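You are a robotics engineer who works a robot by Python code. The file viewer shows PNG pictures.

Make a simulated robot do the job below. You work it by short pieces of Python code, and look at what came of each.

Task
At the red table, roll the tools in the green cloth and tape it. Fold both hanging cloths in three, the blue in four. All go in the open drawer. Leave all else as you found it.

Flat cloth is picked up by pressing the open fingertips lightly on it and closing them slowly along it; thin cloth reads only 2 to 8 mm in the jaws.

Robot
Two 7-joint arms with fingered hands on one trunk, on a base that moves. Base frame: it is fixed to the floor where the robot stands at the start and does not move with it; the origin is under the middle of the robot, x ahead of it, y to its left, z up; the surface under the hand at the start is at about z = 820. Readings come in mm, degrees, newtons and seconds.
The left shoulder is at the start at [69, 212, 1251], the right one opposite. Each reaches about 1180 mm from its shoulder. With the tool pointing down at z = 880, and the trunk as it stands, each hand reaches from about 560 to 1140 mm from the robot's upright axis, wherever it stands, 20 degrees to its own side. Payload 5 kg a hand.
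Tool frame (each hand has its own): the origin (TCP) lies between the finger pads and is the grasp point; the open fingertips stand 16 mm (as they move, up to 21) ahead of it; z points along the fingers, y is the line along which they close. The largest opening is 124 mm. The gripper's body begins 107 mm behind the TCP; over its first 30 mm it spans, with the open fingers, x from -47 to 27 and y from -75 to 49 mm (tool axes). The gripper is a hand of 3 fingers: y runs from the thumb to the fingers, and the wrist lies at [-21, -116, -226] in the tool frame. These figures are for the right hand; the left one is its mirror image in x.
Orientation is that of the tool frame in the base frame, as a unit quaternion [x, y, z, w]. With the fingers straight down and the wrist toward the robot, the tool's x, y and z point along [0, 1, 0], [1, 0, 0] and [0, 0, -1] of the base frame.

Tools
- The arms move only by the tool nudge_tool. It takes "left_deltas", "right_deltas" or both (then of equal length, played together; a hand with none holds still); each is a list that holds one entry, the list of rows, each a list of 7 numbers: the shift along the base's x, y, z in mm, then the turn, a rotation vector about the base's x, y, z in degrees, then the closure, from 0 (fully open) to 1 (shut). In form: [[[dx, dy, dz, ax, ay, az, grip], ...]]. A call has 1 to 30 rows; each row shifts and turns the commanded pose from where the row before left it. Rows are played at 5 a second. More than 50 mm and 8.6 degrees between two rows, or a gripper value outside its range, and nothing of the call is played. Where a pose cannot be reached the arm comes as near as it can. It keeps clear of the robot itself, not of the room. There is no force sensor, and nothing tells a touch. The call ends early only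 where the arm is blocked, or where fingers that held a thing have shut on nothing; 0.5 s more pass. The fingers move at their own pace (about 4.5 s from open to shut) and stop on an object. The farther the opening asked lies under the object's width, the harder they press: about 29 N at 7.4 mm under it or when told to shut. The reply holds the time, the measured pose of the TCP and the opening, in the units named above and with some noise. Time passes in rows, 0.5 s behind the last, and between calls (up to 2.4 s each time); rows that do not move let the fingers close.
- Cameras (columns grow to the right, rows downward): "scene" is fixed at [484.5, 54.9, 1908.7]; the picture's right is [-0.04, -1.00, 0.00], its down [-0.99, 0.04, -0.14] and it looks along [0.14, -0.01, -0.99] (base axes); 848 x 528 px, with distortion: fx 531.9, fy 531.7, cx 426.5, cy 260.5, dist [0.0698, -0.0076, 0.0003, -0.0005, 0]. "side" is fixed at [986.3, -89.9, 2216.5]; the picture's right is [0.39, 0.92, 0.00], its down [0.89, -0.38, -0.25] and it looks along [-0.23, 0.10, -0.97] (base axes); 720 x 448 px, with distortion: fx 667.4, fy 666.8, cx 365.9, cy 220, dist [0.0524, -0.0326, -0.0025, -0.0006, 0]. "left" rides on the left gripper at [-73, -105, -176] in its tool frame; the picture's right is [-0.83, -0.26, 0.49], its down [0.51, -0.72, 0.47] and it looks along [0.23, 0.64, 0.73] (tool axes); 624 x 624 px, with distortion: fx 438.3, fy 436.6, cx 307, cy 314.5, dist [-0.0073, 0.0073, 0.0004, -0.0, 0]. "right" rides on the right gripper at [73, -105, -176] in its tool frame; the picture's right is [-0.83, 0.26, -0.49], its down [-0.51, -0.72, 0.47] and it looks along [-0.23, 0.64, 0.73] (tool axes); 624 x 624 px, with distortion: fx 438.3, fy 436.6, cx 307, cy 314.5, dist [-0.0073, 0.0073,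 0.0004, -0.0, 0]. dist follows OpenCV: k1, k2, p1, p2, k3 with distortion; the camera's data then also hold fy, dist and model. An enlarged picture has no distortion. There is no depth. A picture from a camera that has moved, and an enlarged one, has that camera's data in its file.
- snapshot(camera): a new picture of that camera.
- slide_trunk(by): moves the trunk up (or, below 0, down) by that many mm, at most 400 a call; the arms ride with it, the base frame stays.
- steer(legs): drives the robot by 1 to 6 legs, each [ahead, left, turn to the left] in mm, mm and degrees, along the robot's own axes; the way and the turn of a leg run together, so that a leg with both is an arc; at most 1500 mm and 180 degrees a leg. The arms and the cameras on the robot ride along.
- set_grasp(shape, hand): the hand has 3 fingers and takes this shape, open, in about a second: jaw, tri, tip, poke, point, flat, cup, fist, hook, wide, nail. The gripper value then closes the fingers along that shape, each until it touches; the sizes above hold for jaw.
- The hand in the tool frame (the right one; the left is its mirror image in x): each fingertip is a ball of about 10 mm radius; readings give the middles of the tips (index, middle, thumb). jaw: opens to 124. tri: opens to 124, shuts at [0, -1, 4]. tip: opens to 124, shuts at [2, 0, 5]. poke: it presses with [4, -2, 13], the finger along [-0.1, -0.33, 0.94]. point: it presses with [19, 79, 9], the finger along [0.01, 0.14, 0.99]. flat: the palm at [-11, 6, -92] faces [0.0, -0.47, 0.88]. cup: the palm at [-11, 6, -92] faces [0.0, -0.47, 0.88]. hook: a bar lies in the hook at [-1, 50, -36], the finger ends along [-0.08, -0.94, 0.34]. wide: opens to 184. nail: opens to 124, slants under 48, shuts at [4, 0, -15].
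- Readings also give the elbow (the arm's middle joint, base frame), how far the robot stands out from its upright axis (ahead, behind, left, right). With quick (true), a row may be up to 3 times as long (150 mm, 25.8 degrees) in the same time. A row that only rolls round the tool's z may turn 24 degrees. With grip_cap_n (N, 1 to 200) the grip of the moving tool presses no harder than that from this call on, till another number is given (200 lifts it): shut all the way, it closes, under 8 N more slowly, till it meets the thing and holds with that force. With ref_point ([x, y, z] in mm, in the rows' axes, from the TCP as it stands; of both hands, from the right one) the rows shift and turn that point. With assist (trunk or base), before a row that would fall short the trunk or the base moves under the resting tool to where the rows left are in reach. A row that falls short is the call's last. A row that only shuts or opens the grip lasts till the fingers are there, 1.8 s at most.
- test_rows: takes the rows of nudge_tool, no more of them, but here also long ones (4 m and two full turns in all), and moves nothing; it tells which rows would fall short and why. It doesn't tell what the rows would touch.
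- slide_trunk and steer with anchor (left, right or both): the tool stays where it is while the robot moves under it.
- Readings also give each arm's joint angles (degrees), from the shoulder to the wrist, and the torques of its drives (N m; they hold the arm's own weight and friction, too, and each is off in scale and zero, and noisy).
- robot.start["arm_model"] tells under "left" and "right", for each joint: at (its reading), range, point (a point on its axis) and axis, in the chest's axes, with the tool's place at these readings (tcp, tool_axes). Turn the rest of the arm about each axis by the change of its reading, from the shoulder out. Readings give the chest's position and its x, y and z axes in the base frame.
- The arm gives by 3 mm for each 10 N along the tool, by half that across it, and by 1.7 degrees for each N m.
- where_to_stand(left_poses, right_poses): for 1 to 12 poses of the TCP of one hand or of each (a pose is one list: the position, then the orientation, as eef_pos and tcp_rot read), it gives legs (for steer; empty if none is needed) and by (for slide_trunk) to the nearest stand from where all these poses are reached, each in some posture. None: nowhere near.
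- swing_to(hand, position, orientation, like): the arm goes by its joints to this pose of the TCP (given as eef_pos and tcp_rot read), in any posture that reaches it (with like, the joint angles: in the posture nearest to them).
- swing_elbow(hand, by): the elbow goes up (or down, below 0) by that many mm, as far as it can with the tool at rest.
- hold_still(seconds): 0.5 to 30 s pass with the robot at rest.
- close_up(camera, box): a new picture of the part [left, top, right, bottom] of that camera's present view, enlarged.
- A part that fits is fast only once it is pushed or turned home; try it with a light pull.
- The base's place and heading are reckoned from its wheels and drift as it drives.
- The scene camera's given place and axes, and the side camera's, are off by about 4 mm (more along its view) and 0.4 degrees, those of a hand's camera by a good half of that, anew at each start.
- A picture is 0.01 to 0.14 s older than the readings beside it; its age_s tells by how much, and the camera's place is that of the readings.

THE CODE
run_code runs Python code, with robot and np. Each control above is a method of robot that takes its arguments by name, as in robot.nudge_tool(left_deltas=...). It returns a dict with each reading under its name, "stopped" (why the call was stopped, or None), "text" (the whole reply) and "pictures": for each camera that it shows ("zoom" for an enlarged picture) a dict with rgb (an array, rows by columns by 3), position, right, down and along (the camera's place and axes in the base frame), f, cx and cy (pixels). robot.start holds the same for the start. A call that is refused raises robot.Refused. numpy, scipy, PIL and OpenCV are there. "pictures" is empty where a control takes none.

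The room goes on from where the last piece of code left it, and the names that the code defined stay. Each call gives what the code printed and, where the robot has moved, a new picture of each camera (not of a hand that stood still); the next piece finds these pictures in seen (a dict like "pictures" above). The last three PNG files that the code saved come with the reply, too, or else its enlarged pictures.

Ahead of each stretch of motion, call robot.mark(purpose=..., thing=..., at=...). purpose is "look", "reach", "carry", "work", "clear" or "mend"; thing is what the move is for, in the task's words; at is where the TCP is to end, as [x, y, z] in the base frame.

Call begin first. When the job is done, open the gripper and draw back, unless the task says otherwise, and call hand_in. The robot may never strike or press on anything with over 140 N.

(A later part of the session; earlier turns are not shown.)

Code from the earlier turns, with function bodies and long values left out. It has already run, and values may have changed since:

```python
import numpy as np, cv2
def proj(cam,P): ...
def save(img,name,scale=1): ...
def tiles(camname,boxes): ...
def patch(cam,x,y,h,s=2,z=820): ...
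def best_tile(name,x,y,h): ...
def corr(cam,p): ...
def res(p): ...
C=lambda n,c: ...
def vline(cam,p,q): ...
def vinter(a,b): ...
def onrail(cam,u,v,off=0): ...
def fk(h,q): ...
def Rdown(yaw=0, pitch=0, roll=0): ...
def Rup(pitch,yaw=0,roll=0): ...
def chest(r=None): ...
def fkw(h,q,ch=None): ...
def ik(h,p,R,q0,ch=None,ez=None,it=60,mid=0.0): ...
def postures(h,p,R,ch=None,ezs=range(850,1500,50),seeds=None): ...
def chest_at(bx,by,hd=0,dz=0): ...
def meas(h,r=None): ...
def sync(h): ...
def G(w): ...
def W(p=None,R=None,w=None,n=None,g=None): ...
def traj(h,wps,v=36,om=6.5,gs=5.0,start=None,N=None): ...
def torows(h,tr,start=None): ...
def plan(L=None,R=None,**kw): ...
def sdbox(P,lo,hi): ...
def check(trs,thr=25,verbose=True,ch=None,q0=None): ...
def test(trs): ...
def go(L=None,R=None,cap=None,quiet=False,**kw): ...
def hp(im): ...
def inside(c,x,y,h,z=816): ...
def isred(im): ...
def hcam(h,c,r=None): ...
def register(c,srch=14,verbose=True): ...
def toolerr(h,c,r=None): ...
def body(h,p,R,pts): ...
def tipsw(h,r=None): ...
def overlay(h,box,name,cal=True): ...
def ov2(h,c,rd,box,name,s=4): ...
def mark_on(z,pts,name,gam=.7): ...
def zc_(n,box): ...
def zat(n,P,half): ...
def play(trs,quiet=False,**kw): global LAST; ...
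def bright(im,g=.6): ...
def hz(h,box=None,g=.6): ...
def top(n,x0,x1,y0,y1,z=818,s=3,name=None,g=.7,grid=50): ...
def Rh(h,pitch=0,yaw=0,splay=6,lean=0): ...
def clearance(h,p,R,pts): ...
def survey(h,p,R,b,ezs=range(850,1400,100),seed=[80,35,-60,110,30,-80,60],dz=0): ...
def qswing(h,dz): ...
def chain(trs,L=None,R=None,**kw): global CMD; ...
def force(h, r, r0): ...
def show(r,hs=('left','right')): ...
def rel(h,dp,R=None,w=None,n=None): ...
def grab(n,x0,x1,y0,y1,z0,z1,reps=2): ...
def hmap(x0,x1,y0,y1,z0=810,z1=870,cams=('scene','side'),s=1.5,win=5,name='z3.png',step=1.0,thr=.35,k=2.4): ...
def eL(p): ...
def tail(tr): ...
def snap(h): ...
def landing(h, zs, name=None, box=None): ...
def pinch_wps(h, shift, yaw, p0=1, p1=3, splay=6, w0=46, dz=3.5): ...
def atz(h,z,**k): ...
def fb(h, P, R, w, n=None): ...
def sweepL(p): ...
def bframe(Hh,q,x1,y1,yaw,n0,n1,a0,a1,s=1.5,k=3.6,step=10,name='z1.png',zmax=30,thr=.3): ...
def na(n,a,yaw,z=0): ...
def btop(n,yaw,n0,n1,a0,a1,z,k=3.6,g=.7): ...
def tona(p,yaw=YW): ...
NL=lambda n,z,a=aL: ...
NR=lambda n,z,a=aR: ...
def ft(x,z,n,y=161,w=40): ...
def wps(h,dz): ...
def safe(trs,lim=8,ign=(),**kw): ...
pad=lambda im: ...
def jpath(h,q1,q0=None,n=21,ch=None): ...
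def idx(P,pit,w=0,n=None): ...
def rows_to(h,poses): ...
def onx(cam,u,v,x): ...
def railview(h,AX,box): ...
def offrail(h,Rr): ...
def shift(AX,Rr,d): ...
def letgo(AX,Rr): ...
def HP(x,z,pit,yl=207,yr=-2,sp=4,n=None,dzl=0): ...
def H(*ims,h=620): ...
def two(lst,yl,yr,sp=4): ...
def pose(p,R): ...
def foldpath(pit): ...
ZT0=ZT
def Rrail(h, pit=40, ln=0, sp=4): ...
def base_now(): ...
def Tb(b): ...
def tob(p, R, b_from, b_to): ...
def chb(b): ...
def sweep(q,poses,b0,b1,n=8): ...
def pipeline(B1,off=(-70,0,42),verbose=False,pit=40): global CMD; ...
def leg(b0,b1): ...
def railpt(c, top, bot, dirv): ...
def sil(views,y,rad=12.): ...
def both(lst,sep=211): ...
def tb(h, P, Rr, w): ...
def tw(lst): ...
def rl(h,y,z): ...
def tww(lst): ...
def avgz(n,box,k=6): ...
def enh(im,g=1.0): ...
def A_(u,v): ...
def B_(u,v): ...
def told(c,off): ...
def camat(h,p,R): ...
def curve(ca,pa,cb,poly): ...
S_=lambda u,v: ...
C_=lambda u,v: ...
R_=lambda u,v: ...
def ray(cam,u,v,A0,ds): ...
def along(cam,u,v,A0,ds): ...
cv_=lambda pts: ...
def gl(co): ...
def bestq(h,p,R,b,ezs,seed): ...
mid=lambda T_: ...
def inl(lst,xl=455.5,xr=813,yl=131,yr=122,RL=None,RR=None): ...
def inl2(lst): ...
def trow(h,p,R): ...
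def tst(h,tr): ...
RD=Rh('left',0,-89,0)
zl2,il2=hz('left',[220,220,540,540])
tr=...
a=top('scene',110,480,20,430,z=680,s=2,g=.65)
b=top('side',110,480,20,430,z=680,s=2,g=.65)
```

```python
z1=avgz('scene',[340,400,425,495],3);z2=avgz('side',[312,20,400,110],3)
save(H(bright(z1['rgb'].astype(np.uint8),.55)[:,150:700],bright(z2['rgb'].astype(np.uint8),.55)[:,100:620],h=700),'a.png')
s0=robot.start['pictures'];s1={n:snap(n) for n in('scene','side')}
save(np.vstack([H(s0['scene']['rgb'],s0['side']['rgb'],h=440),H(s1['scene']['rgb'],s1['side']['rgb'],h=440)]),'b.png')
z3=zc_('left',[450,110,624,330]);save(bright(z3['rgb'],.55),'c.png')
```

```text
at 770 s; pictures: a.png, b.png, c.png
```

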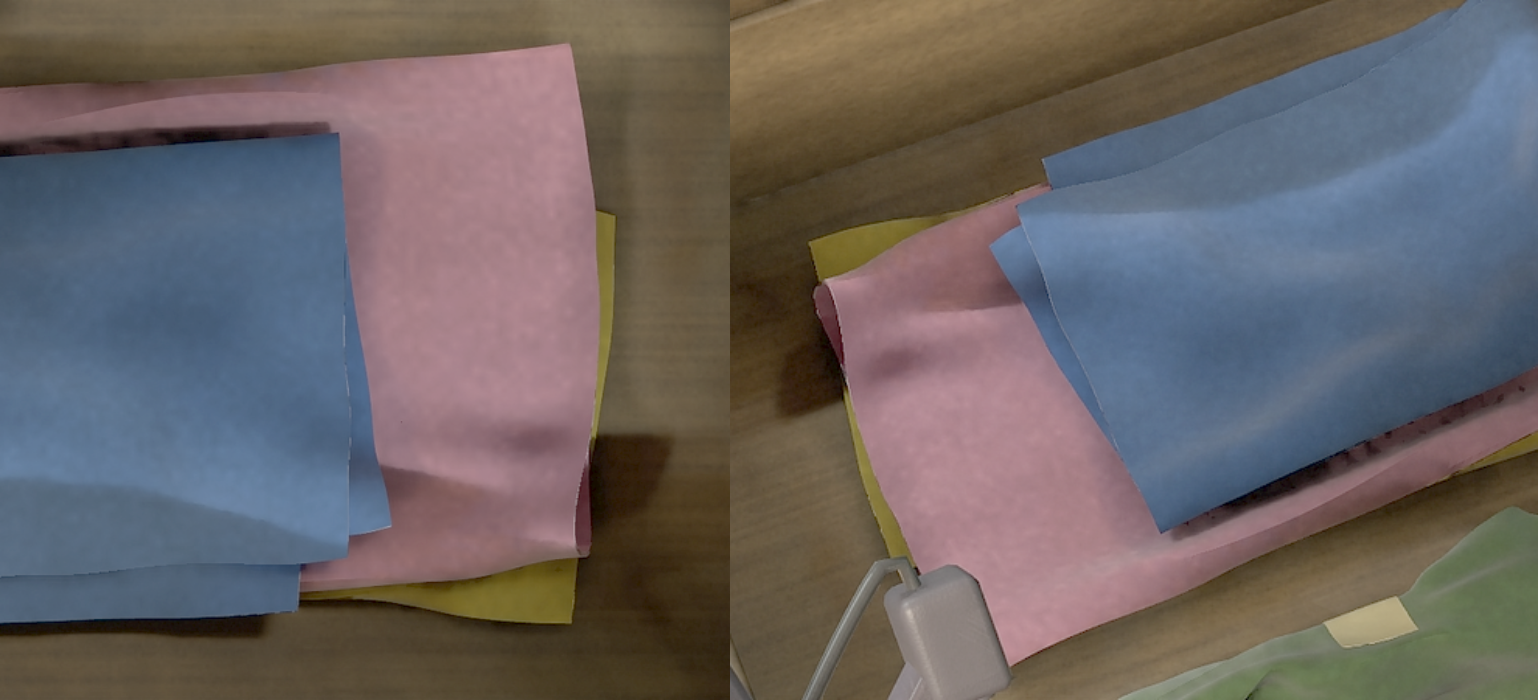

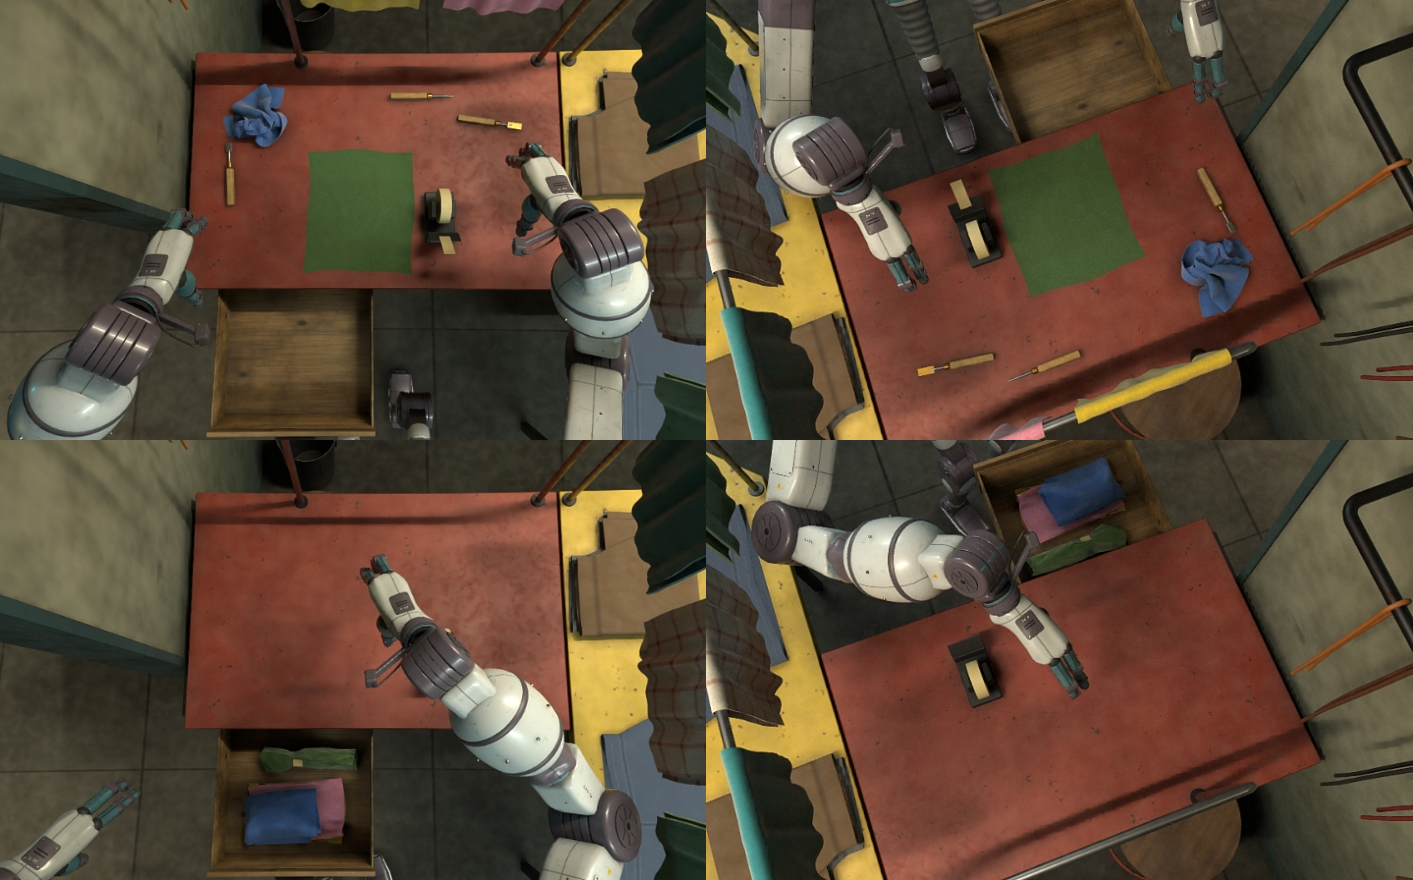

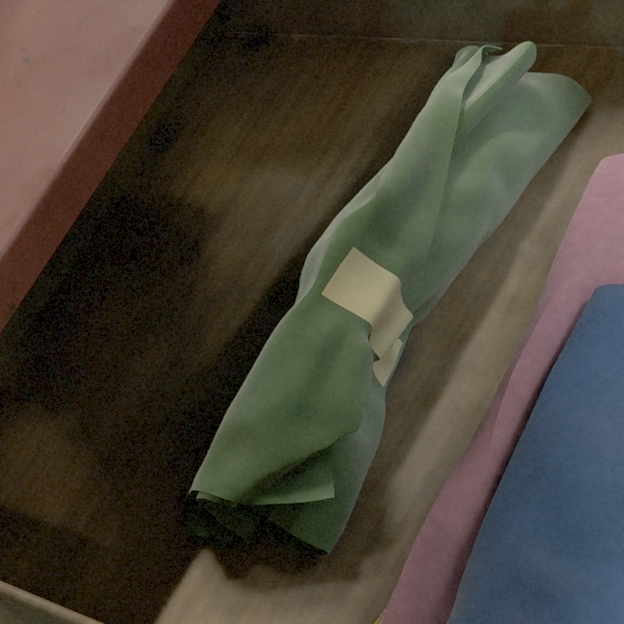

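Request:
hand_in()

```text
Handed in.
```

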